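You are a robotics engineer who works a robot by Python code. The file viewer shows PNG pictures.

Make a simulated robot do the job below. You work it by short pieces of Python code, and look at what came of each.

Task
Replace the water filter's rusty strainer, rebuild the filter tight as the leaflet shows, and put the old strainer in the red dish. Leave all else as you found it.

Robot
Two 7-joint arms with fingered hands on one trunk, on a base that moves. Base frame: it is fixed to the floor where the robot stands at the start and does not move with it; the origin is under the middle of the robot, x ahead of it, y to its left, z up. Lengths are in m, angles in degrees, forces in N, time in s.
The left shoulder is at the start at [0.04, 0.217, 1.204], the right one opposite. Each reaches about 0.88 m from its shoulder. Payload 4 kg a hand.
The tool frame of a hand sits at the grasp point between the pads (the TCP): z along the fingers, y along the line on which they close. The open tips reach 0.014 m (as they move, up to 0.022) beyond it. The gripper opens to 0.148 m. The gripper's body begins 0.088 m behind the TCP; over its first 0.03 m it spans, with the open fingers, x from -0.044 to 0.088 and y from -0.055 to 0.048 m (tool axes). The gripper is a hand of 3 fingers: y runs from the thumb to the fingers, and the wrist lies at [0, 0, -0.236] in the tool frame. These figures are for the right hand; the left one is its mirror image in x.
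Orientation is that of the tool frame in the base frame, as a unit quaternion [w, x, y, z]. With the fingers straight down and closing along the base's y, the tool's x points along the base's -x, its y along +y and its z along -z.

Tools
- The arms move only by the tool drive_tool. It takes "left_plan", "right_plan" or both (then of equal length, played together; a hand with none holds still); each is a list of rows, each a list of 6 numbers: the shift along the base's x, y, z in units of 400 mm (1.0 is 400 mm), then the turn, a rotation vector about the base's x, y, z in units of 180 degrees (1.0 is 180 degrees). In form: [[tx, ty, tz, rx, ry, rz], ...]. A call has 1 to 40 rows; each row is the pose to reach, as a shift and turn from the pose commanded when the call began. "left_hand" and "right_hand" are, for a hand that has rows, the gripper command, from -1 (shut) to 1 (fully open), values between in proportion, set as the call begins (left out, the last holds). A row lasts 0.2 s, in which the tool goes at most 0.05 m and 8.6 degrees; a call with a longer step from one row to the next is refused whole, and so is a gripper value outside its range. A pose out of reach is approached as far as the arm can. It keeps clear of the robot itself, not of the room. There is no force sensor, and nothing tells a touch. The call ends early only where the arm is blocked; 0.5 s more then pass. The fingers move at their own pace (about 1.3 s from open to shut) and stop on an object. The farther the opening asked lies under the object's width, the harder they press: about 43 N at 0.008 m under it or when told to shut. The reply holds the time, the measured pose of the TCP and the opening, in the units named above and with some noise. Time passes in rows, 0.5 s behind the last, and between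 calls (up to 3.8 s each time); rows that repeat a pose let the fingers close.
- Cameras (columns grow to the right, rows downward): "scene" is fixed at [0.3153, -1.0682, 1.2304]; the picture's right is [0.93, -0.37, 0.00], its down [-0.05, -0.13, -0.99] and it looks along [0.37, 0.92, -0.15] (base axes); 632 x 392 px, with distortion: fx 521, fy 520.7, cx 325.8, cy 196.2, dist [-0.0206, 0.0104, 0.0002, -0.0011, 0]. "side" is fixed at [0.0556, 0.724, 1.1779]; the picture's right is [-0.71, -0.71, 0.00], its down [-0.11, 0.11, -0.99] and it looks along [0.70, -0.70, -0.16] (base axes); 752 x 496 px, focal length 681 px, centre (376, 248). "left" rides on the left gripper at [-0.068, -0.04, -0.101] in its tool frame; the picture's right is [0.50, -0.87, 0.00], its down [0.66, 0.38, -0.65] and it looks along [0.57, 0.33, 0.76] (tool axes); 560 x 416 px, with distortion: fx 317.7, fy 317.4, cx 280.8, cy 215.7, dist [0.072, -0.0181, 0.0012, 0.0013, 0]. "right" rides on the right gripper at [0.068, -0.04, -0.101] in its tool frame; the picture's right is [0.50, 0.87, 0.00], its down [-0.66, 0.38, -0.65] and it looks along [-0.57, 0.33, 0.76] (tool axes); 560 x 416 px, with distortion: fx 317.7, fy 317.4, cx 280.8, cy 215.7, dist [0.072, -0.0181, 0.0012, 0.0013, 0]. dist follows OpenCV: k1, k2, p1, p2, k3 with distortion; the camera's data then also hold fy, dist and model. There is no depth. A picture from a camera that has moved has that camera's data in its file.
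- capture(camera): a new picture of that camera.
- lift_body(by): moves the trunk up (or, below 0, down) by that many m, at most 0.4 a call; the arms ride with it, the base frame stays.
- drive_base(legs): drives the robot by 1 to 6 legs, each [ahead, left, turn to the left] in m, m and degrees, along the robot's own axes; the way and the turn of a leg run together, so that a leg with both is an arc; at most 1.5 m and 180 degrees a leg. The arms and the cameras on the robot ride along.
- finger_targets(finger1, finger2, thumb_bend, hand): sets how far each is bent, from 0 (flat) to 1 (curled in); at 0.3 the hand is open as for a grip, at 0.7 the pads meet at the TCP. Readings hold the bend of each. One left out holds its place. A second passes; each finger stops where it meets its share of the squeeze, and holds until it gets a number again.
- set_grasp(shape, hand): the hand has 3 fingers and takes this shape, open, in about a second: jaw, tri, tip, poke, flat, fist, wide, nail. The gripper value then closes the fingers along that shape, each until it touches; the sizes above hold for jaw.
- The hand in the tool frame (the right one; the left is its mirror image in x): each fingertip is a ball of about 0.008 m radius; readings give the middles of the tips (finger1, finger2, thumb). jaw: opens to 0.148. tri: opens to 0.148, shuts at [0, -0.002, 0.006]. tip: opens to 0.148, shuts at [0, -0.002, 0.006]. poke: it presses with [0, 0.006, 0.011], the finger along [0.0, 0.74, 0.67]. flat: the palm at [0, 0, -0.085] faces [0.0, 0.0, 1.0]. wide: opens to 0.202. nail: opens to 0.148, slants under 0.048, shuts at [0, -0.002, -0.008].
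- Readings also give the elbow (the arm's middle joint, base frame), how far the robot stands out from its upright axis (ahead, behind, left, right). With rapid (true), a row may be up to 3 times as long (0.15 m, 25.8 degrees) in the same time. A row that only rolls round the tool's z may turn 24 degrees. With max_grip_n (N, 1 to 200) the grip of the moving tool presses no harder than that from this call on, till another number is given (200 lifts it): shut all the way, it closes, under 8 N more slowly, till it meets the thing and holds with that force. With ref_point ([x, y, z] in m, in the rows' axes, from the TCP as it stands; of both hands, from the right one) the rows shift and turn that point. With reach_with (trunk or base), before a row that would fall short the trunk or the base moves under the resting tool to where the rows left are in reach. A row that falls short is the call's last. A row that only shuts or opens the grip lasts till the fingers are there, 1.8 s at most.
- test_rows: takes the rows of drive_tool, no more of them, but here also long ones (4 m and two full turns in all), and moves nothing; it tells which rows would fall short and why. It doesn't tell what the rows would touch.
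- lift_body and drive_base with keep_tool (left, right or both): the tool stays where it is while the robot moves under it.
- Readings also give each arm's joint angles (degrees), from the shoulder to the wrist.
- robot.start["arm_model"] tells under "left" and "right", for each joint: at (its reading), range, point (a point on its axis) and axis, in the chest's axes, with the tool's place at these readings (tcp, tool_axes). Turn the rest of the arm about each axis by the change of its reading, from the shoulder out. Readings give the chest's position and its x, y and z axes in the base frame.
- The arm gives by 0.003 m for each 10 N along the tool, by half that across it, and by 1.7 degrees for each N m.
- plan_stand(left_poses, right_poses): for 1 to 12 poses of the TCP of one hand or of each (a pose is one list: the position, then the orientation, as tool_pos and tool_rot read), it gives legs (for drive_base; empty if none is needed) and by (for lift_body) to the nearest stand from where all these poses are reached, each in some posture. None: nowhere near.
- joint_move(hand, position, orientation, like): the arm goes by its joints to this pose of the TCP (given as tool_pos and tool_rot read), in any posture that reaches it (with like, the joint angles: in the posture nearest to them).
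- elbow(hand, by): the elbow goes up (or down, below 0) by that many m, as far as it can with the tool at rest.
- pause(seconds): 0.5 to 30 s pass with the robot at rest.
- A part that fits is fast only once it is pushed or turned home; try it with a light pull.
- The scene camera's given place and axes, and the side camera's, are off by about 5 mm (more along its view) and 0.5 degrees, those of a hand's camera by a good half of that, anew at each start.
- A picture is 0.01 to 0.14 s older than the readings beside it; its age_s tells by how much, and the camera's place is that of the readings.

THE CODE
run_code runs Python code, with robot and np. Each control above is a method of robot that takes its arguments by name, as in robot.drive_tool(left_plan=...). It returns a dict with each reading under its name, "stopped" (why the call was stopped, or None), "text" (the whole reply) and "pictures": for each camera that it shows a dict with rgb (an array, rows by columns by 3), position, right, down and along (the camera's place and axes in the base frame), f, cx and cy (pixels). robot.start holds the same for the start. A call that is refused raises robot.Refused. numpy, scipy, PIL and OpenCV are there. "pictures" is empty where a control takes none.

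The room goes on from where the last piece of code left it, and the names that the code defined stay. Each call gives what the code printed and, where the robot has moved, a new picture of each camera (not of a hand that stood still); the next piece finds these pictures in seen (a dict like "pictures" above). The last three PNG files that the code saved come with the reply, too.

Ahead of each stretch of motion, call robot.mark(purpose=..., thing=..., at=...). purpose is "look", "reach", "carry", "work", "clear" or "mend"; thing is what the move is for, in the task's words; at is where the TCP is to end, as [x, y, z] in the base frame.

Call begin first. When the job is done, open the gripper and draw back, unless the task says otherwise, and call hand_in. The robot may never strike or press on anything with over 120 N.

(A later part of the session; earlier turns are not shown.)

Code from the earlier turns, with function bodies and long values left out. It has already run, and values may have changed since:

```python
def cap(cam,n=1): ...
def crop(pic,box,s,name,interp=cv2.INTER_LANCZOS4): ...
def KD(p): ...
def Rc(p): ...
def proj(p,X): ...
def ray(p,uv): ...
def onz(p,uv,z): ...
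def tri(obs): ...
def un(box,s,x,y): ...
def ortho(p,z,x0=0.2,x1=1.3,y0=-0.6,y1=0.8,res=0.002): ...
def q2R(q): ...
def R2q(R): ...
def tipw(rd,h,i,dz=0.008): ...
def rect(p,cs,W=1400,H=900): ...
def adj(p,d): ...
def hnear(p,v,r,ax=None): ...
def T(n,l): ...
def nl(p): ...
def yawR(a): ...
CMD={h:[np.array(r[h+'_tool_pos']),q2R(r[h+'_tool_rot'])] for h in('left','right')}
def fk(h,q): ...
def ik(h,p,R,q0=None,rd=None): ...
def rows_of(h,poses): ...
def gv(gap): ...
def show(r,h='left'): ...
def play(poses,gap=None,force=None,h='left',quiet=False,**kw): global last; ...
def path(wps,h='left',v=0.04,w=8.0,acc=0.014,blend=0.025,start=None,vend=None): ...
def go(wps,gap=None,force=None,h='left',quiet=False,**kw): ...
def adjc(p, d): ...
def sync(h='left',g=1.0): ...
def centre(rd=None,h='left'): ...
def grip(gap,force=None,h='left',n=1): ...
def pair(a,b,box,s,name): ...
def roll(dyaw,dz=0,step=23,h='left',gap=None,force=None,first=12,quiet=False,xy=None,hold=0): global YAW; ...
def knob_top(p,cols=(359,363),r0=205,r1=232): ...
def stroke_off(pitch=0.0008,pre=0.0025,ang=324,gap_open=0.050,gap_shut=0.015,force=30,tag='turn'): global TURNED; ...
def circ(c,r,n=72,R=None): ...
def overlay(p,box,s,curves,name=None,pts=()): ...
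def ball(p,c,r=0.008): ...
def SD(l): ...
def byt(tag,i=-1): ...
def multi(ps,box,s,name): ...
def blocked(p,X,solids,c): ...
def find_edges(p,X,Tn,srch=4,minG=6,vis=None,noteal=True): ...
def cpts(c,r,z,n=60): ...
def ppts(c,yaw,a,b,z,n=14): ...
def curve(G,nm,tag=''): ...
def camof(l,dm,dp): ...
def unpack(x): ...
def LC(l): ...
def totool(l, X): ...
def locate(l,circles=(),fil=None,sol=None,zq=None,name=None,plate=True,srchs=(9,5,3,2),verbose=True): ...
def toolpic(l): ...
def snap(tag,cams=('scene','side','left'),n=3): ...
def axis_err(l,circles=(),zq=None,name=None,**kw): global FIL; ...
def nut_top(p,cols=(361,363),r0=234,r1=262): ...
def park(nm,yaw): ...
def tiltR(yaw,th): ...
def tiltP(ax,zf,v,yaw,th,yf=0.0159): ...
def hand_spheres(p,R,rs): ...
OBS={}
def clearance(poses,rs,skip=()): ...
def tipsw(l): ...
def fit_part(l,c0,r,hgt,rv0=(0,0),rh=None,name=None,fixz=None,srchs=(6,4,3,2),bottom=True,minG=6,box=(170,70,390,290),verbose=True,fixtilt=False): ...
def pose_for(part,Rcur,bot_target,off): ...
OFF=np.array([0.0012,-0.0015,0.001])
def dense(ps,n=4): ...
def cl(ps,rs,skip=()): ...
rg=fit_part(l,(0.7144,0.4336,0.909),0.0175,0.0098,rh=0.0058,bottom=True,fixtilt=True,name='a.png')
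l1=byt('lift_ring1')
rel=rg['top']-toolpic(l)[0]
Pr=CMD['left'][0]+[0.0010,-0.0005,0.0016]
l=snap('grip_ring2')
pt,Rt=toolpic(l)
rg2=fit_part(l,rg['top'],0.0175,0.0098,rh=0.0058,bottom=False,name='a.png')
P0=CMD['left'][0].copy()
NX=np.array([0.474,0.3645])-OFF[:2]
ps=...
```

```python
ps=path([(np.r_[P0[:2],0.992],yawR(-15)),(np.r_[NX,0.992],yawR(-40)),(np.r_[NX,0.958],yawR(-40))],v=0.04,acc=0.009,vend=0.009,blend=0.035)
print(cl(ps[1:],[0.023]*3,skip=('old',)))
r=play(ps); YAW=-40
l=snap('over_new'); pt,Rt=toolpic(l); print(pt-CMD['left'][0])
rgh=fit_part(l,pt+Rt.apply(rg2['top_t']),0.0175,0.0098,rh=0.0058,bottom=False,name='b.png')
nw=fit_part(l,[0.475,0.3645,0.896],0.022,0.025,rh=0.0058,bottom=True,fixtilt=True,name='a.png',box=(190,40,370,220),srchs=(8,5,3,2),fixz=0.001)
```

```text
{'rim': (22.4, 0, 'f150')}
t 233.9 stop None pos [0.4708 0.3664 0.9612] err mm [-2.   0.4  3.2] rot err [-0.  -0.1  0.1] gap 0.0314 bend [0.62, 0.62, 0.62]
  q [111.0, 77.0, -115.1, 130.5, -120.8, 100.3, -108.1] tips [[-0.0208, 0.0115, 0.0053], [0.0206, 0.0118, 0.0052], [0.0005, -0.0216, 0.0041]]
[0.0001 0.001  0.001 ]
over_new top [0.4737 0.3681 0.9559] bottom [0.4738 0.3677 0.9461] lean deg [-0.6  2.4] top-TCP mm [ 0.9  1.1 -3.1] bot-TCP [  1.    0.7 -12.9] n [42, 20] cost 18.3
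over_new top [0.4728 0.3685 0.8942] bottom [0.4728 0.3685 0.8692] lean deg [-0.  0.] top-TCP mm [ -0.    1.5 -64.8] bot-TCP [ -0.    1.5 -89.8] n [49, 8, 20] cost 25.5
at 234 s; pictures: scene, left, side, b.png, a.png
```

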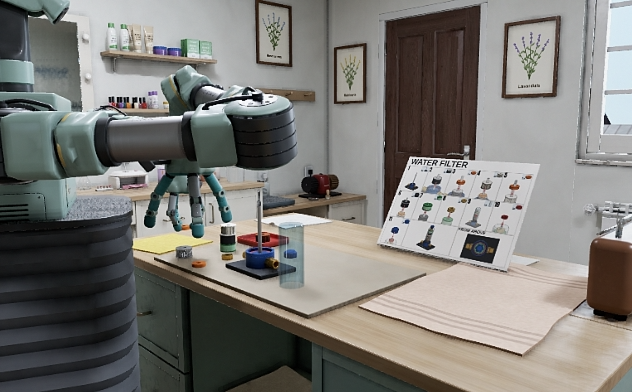

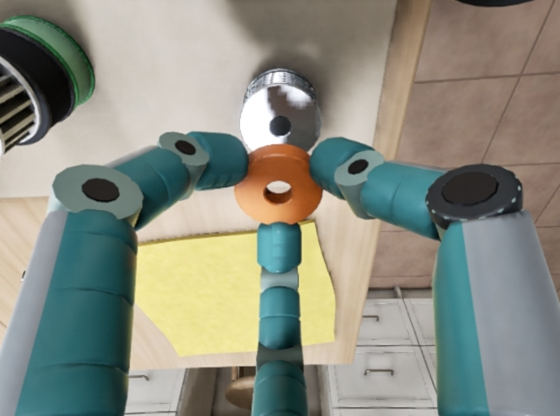

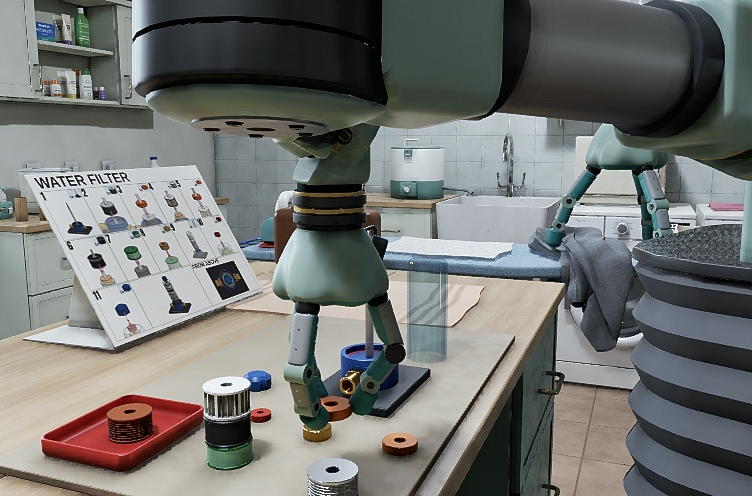

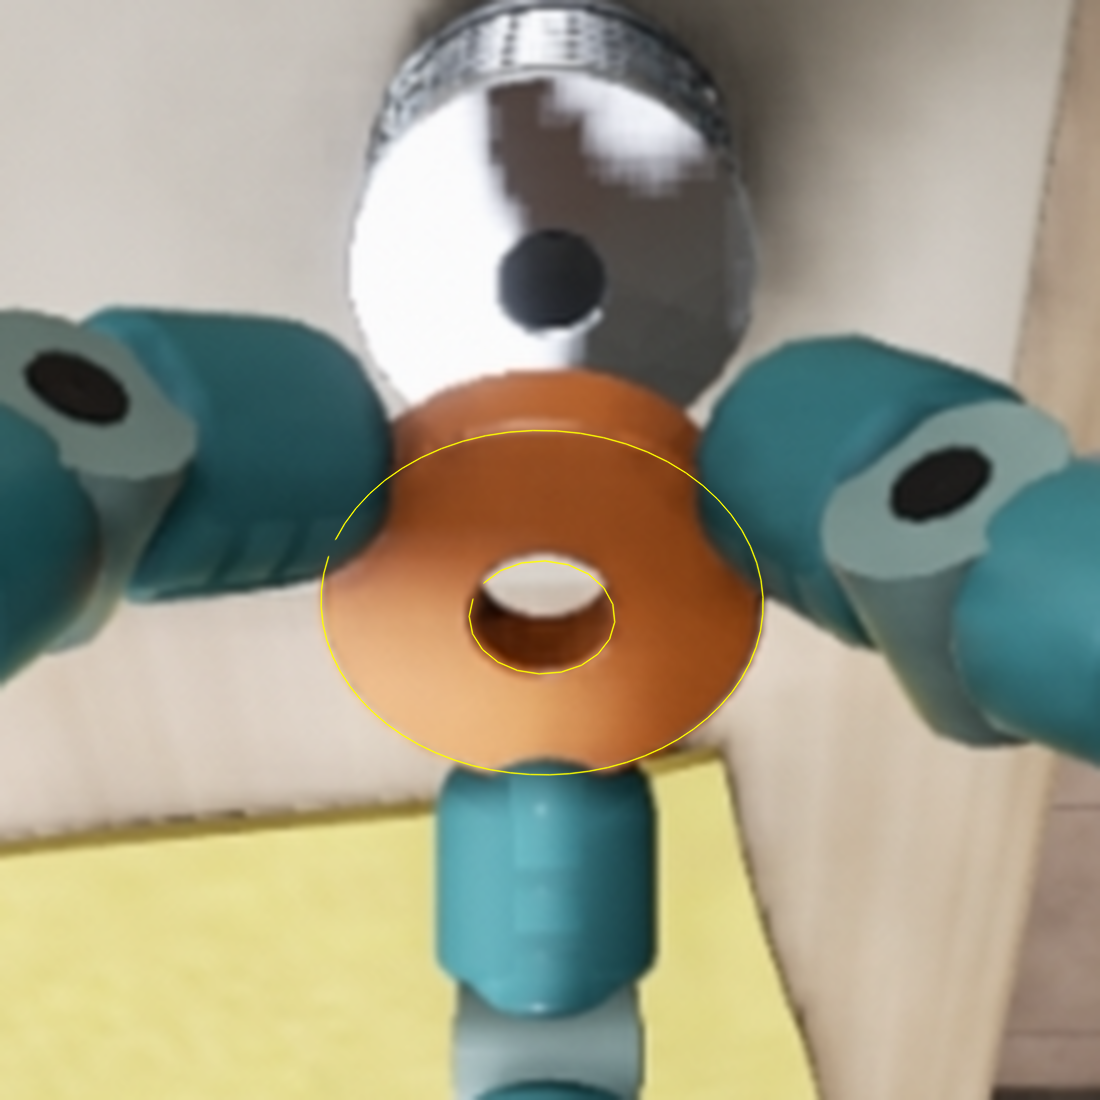

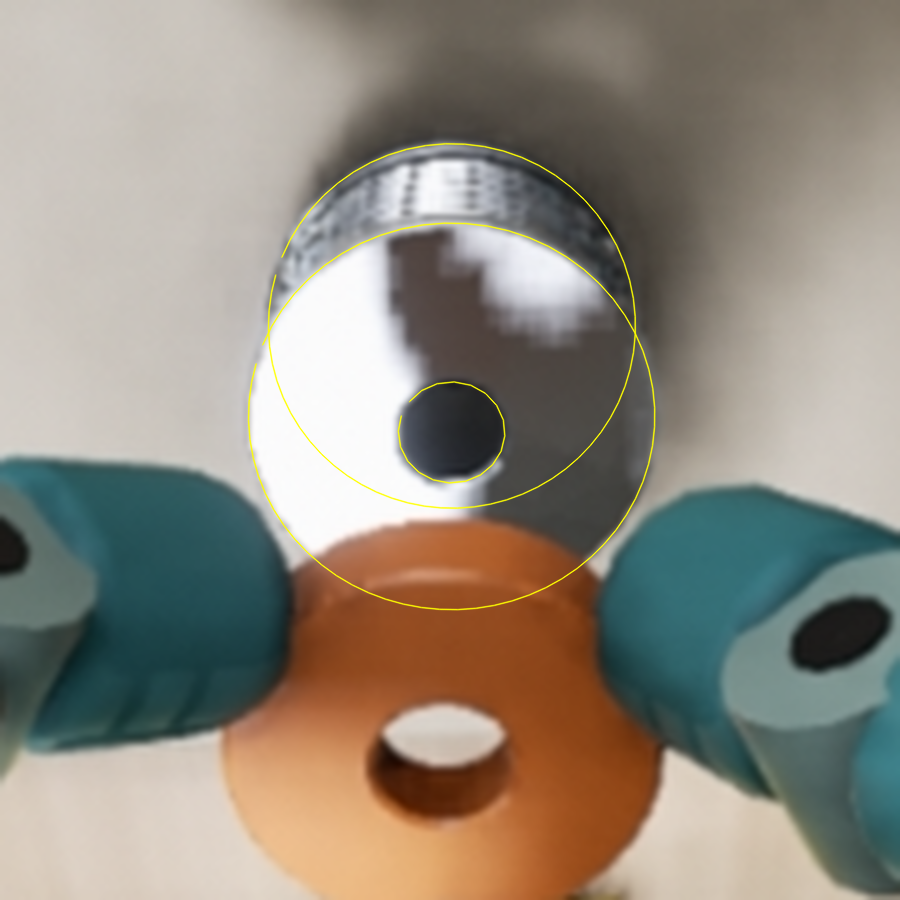

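```python
Pn=CMD['left'][0]+[-0.0005,0.0006,-0.046]
r=go([(Pn,yawR(-40))],v=0.02,acc=0.008,vend=0.006)
l=snap('ring2_low'); pt,Rt=toolpic(l); print(pt-CMD['left'][0])
rgh=fit_part(l,pt+Rt.apply(rgh['top_t']),0.0175,0.0098,rh=0.0058,bottom=False,name='b.png',fixtilt=True)
nw2=fit_part(l,nw['top']+[0,0,0.001],0.022,0.025,rh=None,bottom=True,fixtilt=True,name='a.png',fixz=0.001)
crop(l['side'],(280,400,390,496),8,'c.png')
```

```text
t 235.4 stop None pos [0.4737 0.3657 0.9127] err mm [ 1.4 -0.9  0.7] rot err [-0.  -0.1  0.1] gap 0.0311 bend [0.62, 0.62, 0.62]
  q [106.5, 75.7, -120.3, 129.2, -123.3, 91.0, -103.3] tips [[-0.0198, 0.0117, 0.007], [0.0206, 0.0118, 0.0052], [0.0005, -0.0216, 0.0041]]
[0.0019 0.0002 0.002 ]
ring2_low top [0.4752 0.3679 0.9108] bottom [0.4752 0.3679 0.901 ] lean deg [-0.  0.] top-TCP mm [ 1.   1.1 -3.2] bot-TCP [  1.    1.1 -13. ] n [38, 20] cost 17.7
ring2_low top [0.472  0.3683 0.8962] bottom [0.472  0.3682 0.8712] lean deg [-0.1  0.1] top-TCP mm [ -2.2   1.4 -17.8] bot-TCP [ -2.1   1.4 -42.8] n [21, 18] cost 14.6
at 235 s; pictures: scene, left, side, b.png, a.png, c.png
```

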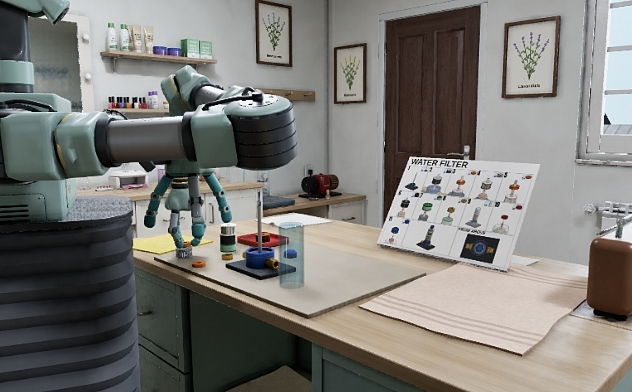

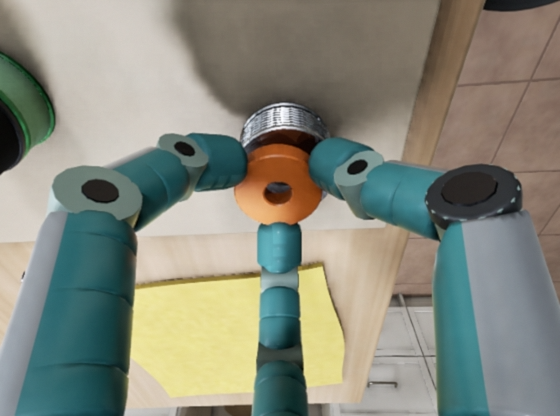

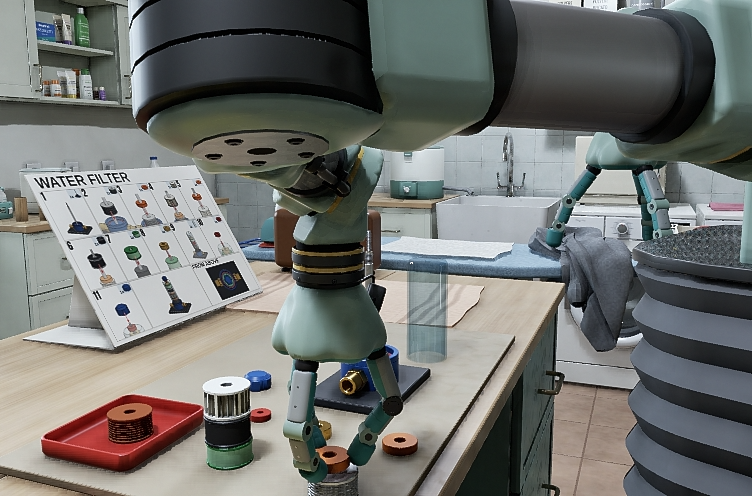

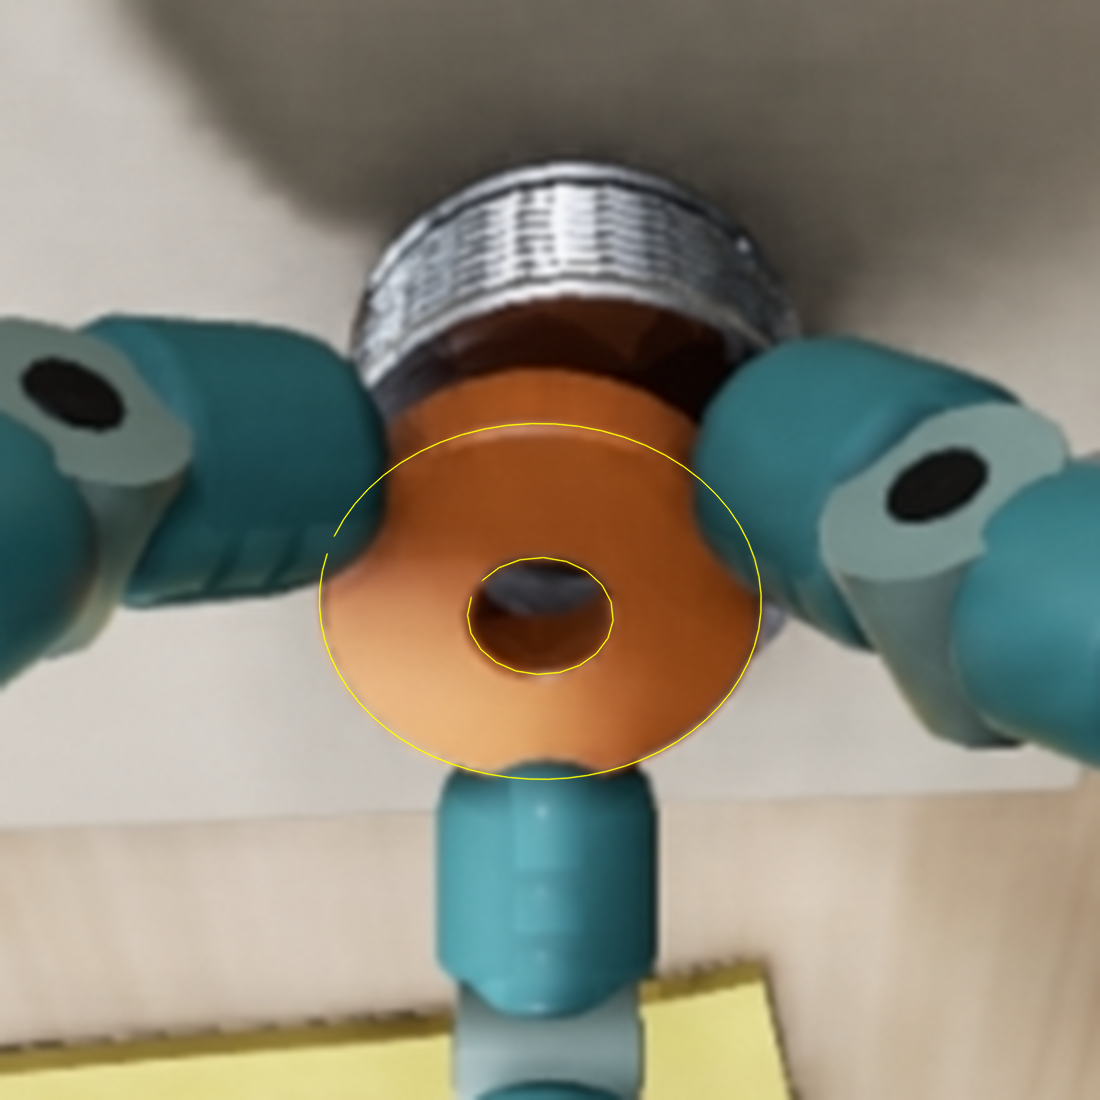

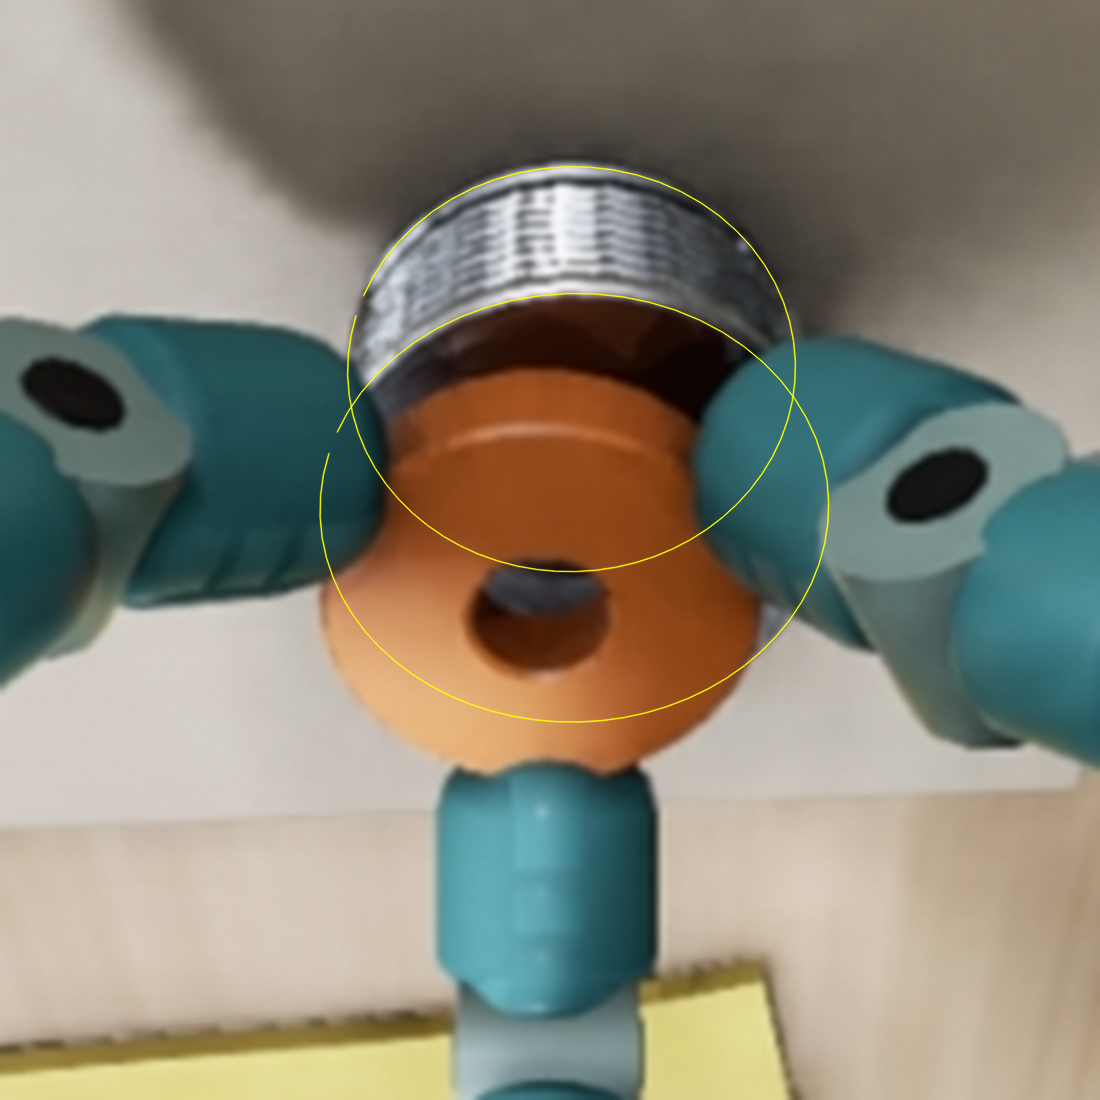

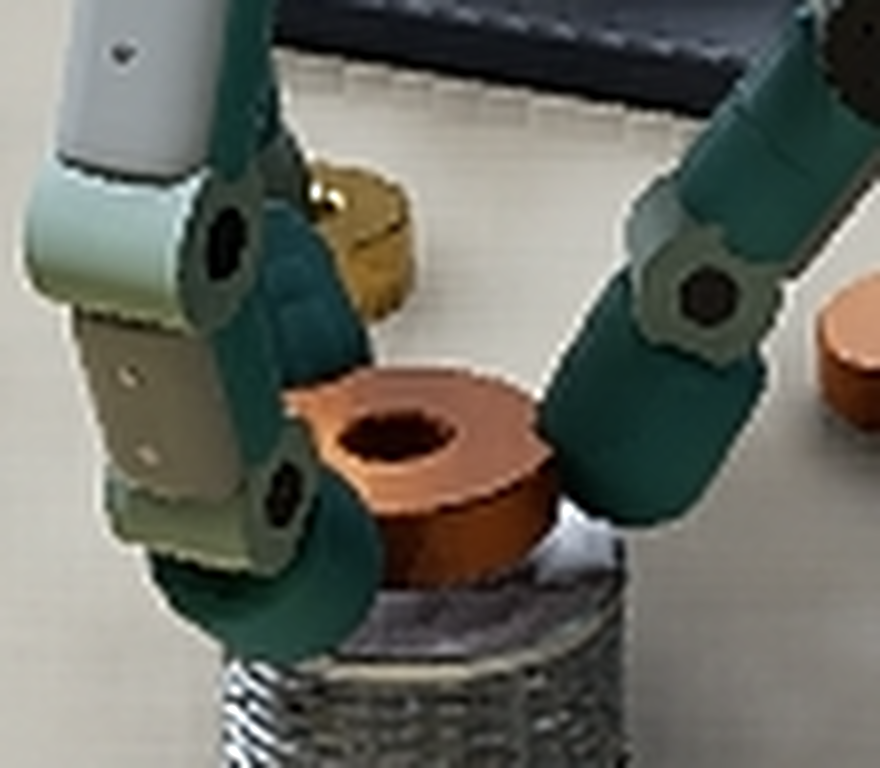

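```python
P1=CMD['left'][0].copy()
r=play([(P1+[-0.0026,0.0003,-0.0015],yawR(-40)),(P1+[-0.0031,0.0003,-0.0036],yawR(-40))])
l=snap('ring2_down'); pt,Rt=toolpic(l); print(pt-CMD['left'][0])
rgh=fit_part(l,pt+Rt.apply(rgh['top_t']),0.0175,0.0098,rh=0.0058,bottom=False,name='b.png',fixtilt=True)
nw2=fit_part(l,nw2['top'],0.022,0.025,rh=None,bottom=True,fixtilt=True,name='a.png',fixz=0.001)
crop(l['side'],(280,400,390,496),8,'c.png')
```

```text
t 236.1 stop None pos [0.4692 0.366  0.9109] err mm [ 0.  -0.9  2.5] rot err [ 0.1 -0.4  0.1] gap 0.0313 bend [0.62, 0.62, 0.62]
  q [106.0, 76.0, -120.4, 130.0, -124.1, 90.6, -102.6] tips [[-0.0191, 0.0119, 0.0055], [0.0206, 0.0118, 0.0052], [0.0005, -0.0216, 0.0041]]
[ 0.0005 -0.001   0.0025]
ring2_down top [0.4708 0.3667 0.908 ] bottom [0.4708 0.3667 0.8982] lean deg [-0.  0.] top-TCP mm [ 1.1  0.8 -2.9] bot-TCP [  1.1   0.8 -12.7] n [36, 20] cost 8.8
ring2_down top [0.4715 0.3679 0.8967] bottom [0.4715 0.3679 0.8717] lean deg [-0.1  0. ] top-TCP mm [  1.7   2.  -14.2] bot-TCP [  1.8   2.  -39.2] n [21, 17] cost 15.9
at 236 s; pictures: scene, left, side, b.png, a.png, c.png
```

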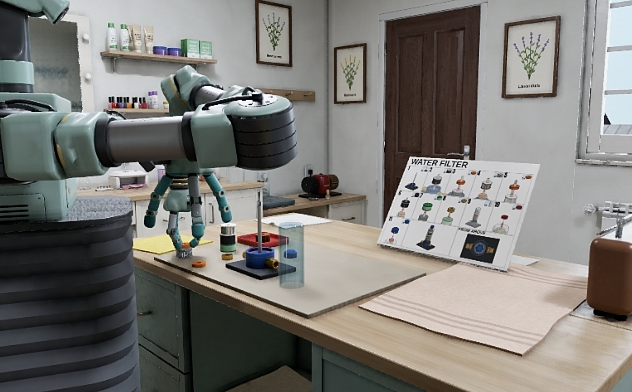

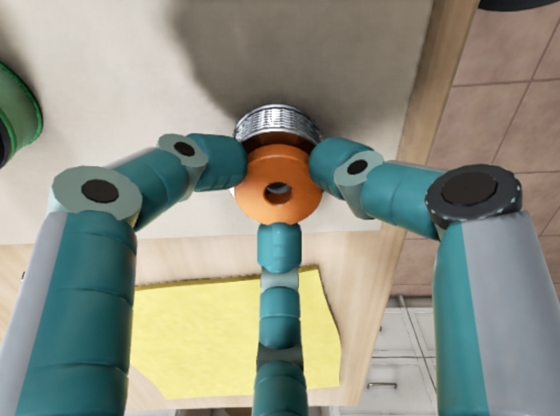

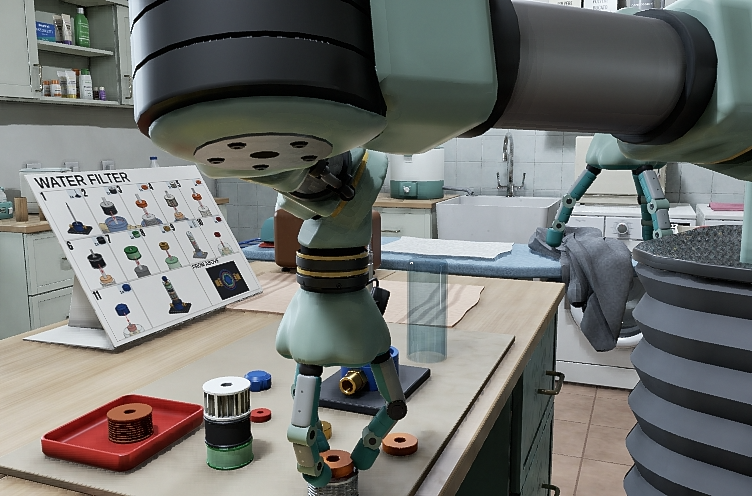

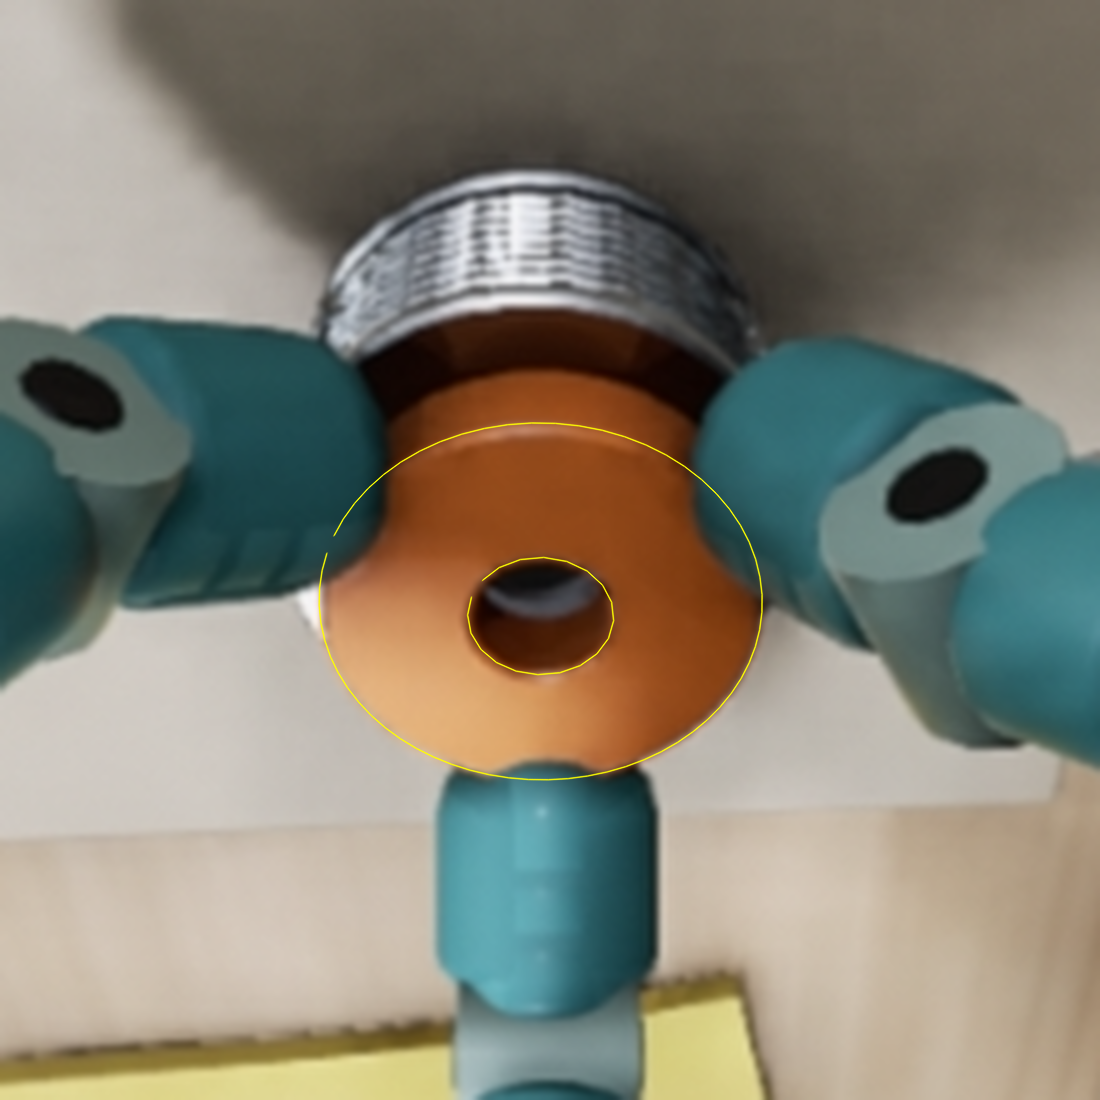

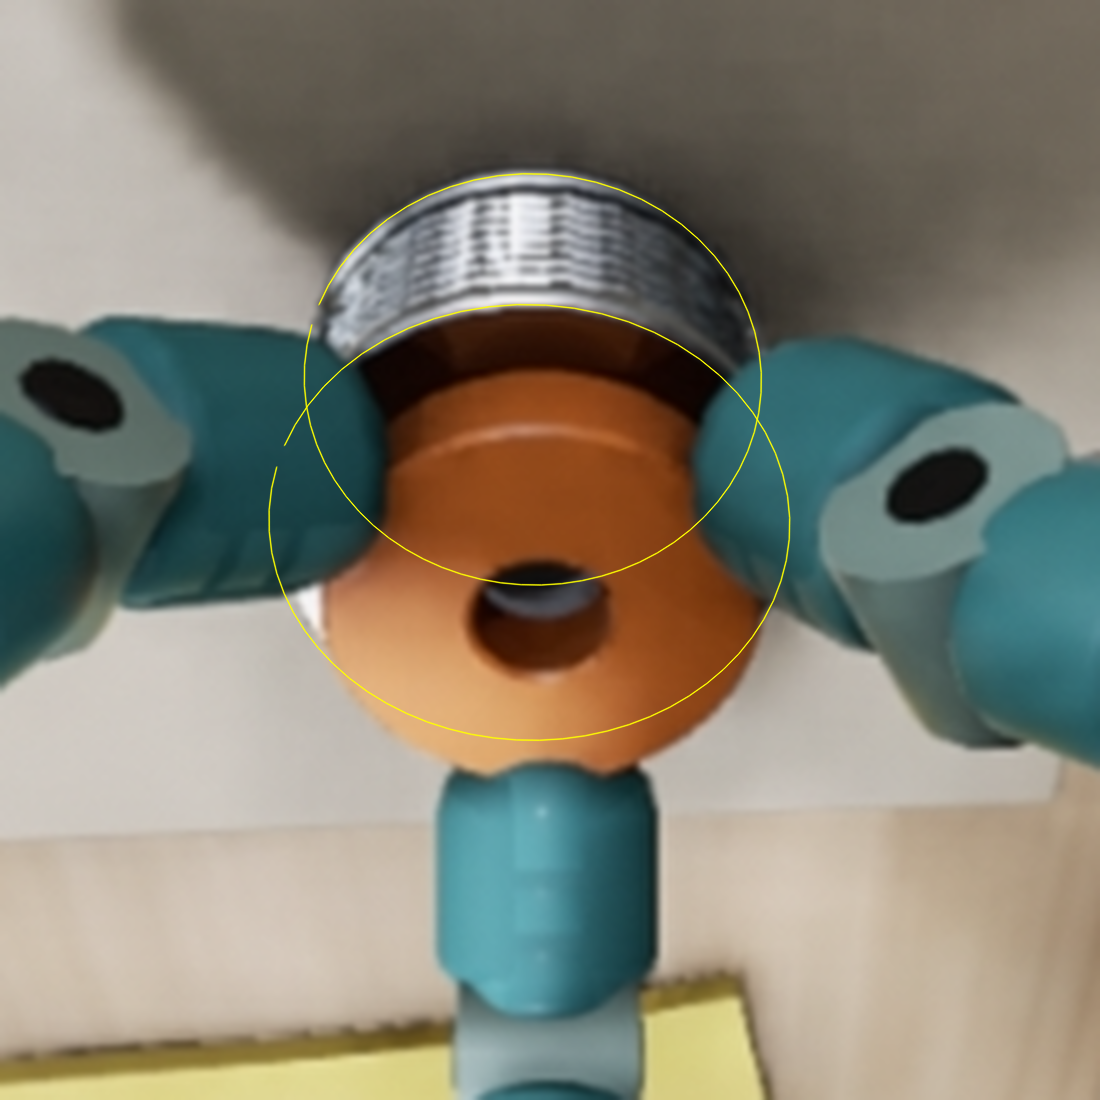

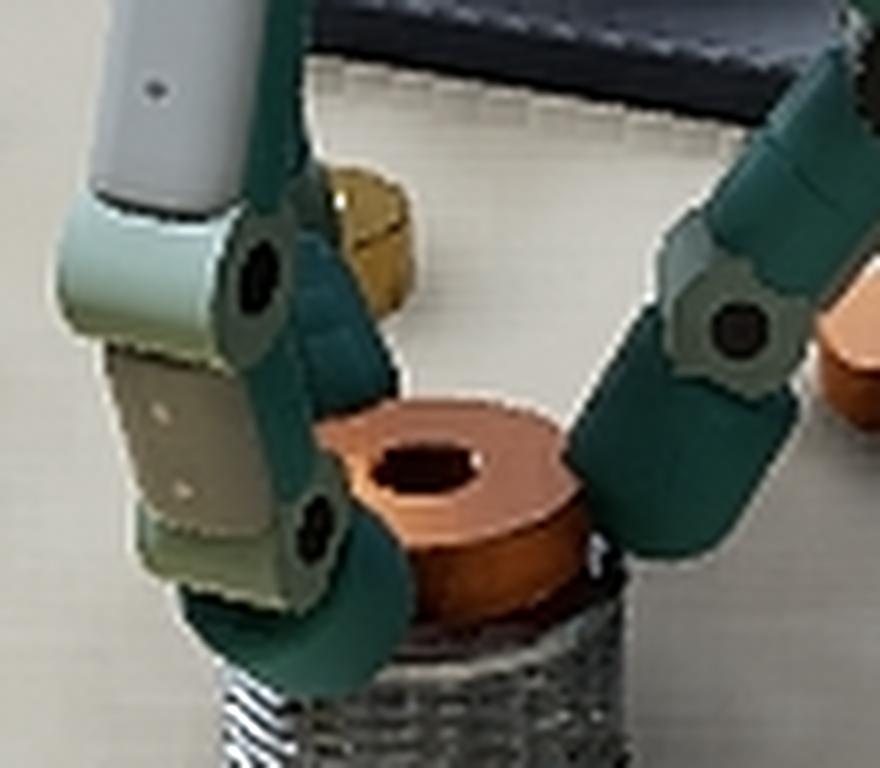

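```python
P1=CMD['left'][0].copy()
play([(P1+[0.0006,0.0005,-0.0012],yawR(-40))],quiet=True)
l=snap('ring2_set')
robot.mark(purpose='clear',thing='lower orange ring',at=[float(a) for a in CMD['left'][0]])
r=grip(0.072,force=12)
l=snap('ring2_released'); pt,Rt=toolpic(l); print(pt-CMD['left'][0])
rgh=fit_part(l,pt+Rt.apply(rgh['top_t']),0.0175,0.0098,rh=0.0058,bottom=False,name='b.png',fixtilt=True)
nw2=fit_part(l,nw2['top'],0.022,0.025,rh=None,bottom=True,fixtilt=True,name='a.png',fixz=0.001)
crop(l['side'],(280,400,390,496),8,'c.png')
```

```text
t 237.8 stop None pos [0.4689 0.3666 0.9092] err mm [-0.9 -0.8  2. ] rot err [-0.  -0.1  0.1] gap 0.0723 bend [0.5, 0.51, 0.51]
  q [105.7, 75.9, -120.4, 129.8, -124.0, 90.4, -102.5] tips [[-0.0398, 0.0233, 0.0048], [0.0372, 0.022, 0.0057], [-0.0001, -0.0423, 0.0064]]
[ 0.0009 -0.0016  0.0021]
ring2_released top [0.4711 0.366  0.9071] bottom [0.4711 0.366  0.8973] lean deg [ 0. -0.] top-TCP mm [ 0.4  0.3 -2.2] bot-TCP [  0.4   0.3 -12. ] n [23, 5] cost 13.4
ring2_released top [0.4754 0.3673 0.8964] bottom [0.4755 0.3673 0.8714] lean deg [-0.1  0. ] top-TCP mm [  4.7   1.5 -12.9] bot-TCP [  4.7   1.5 -37.9] n [55, 18] cost 33.7
at 238 s; pictures: scene, left, side, b.png, a.png, c.png
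```

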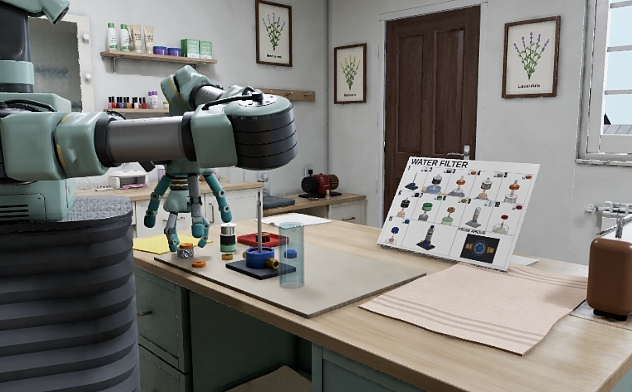

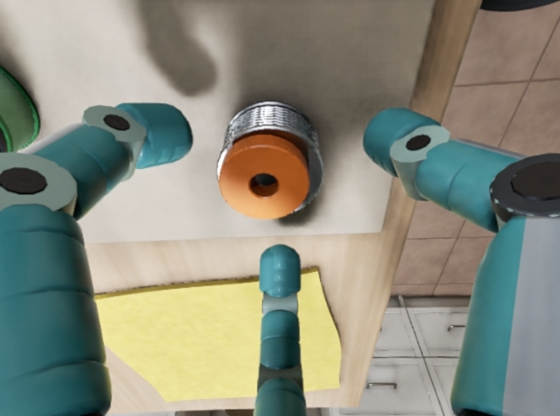

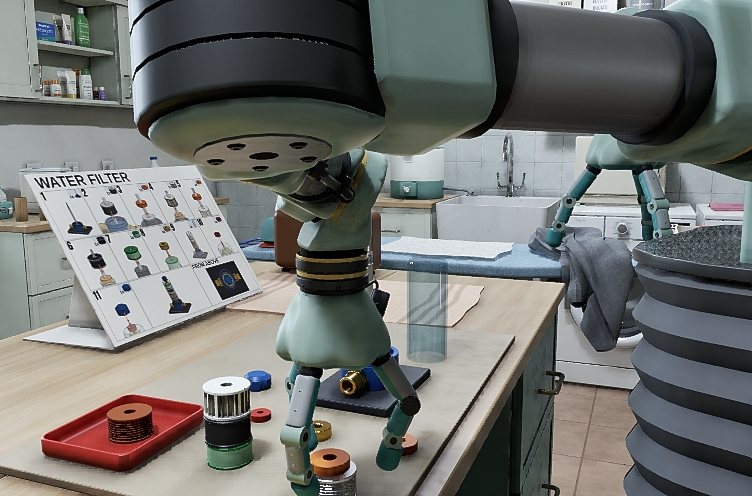

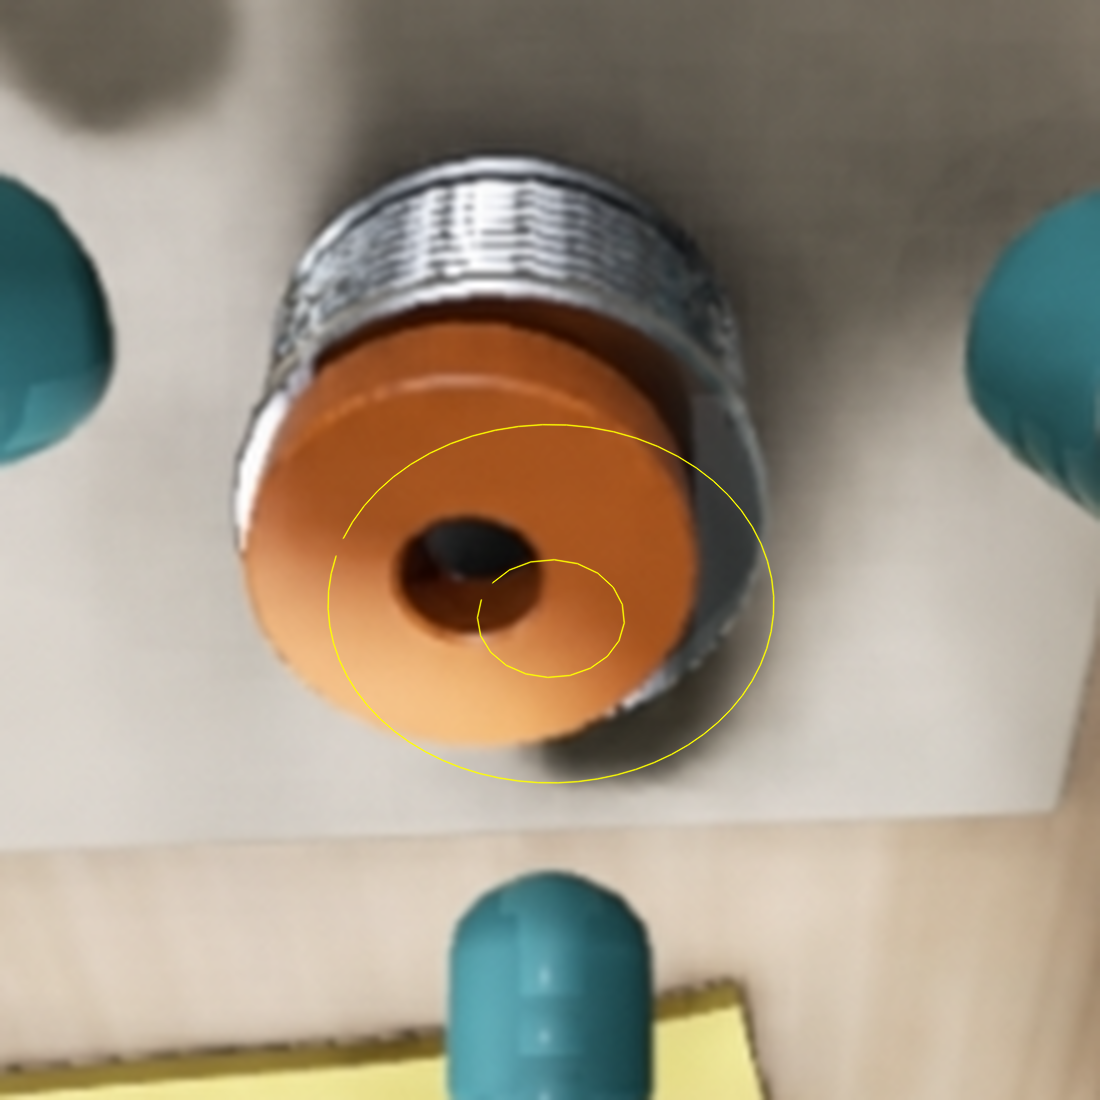

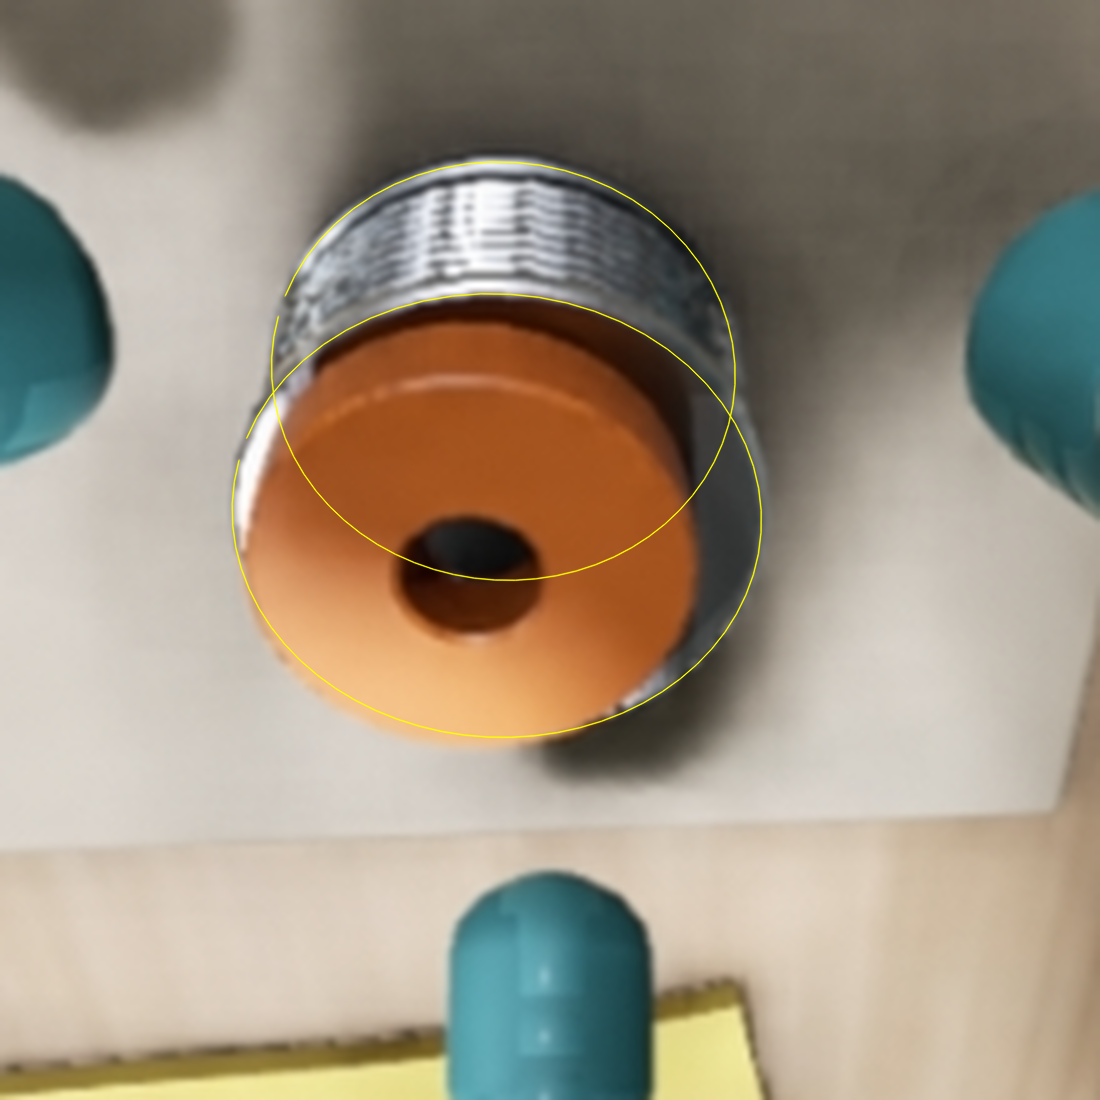

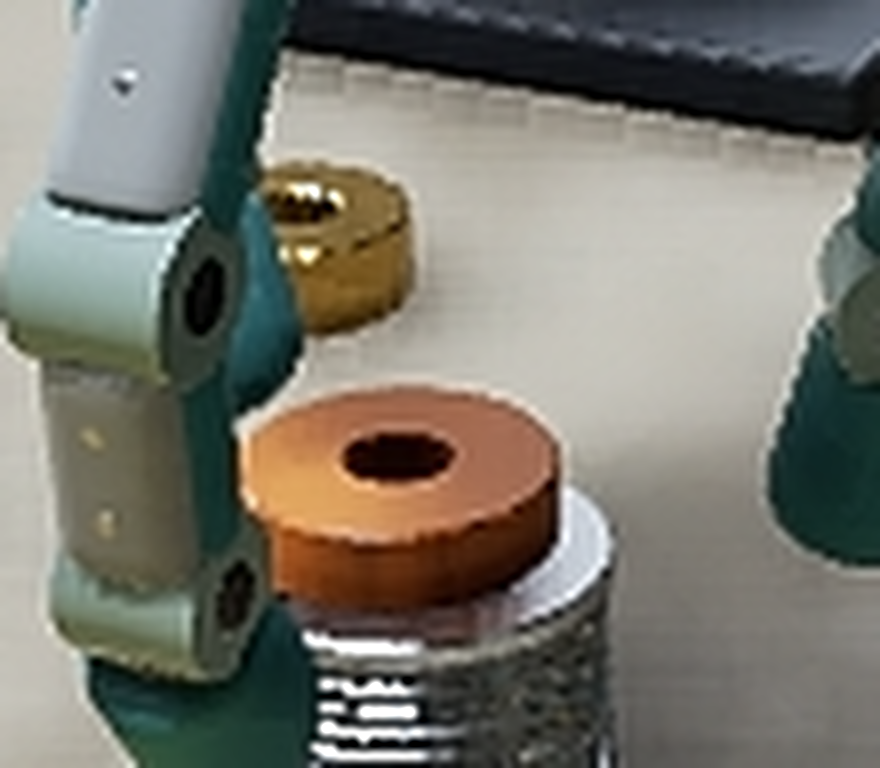

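```python
l=byt('ring2_released'); pt,Rt=toolpic(l)
c0=onz(LC(l),(264,185.4),0.9065); print(c0)
rgh=fit_part(l,np.ravel(c0),0.0175,0.0098,rh=0.0058,bottom=True,name='b.png',fixtilt=True)
print('ring-strainer',(rgh['top']-nw2['top'])*1000)
for t in ['ring2_down','ring2_set','ring2_released']: print(t,byt(t)['rd']['left_fingertips'],byt(t)['rd']['left_tool_pos'],toolpic(byt(t))[0])
multi([byt(t)['left'] for t in ['ring2_down','ring2_set','ring2_released']],(190,80,370,280),3,'a.png')
multi([byt(t)['side'] for t in ['ring2_down','ring2_set','ring2_released']],(280,420,390,496),5,'c.png')
```

```text
[0.4781 0.3649 0.9065]
ring2_released top [0.4784 0.3647 0.9066] bottom [0.4784 0.3647 0.8968] lean deg [-0. -0.] top-TCP mm [ 7.6 -1.  -2.7] bot-TCP [  7.6  -1.  -12.5] n [57, 15, 20] cost 24.5
ring-strainer [ 2.9063 -2.5544 10.1444]
ring2_down [[-0.0191, 0.0119, 0.0055], [0.0206, 0.0118, 0.0052], [0.0005, -0.0216, 0.0041]] [0.4692, 0.366, 0.9109] [0.4697 0.3659 0.9109]
ring2_set [[-0.0191, 0.0119, 0.0055], [0.0206, 0.0118, 0.0052], [0.0005, -0.0216, 0.0041]] [0.4692, 0.366, 0.9109] [0.4697 0.3659 0.9109]
ring2_released [[-0.0398, 0.0233, 0.0048], [0.0372, 0.022, 0.0057], [-0.0001, -0.0423, 0.0064]] [0.4689, 0.3666, 0.9092] [0.4707 0.3658 0.9093]
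at 238 s; pictures: b.png, a.png, c.png
```

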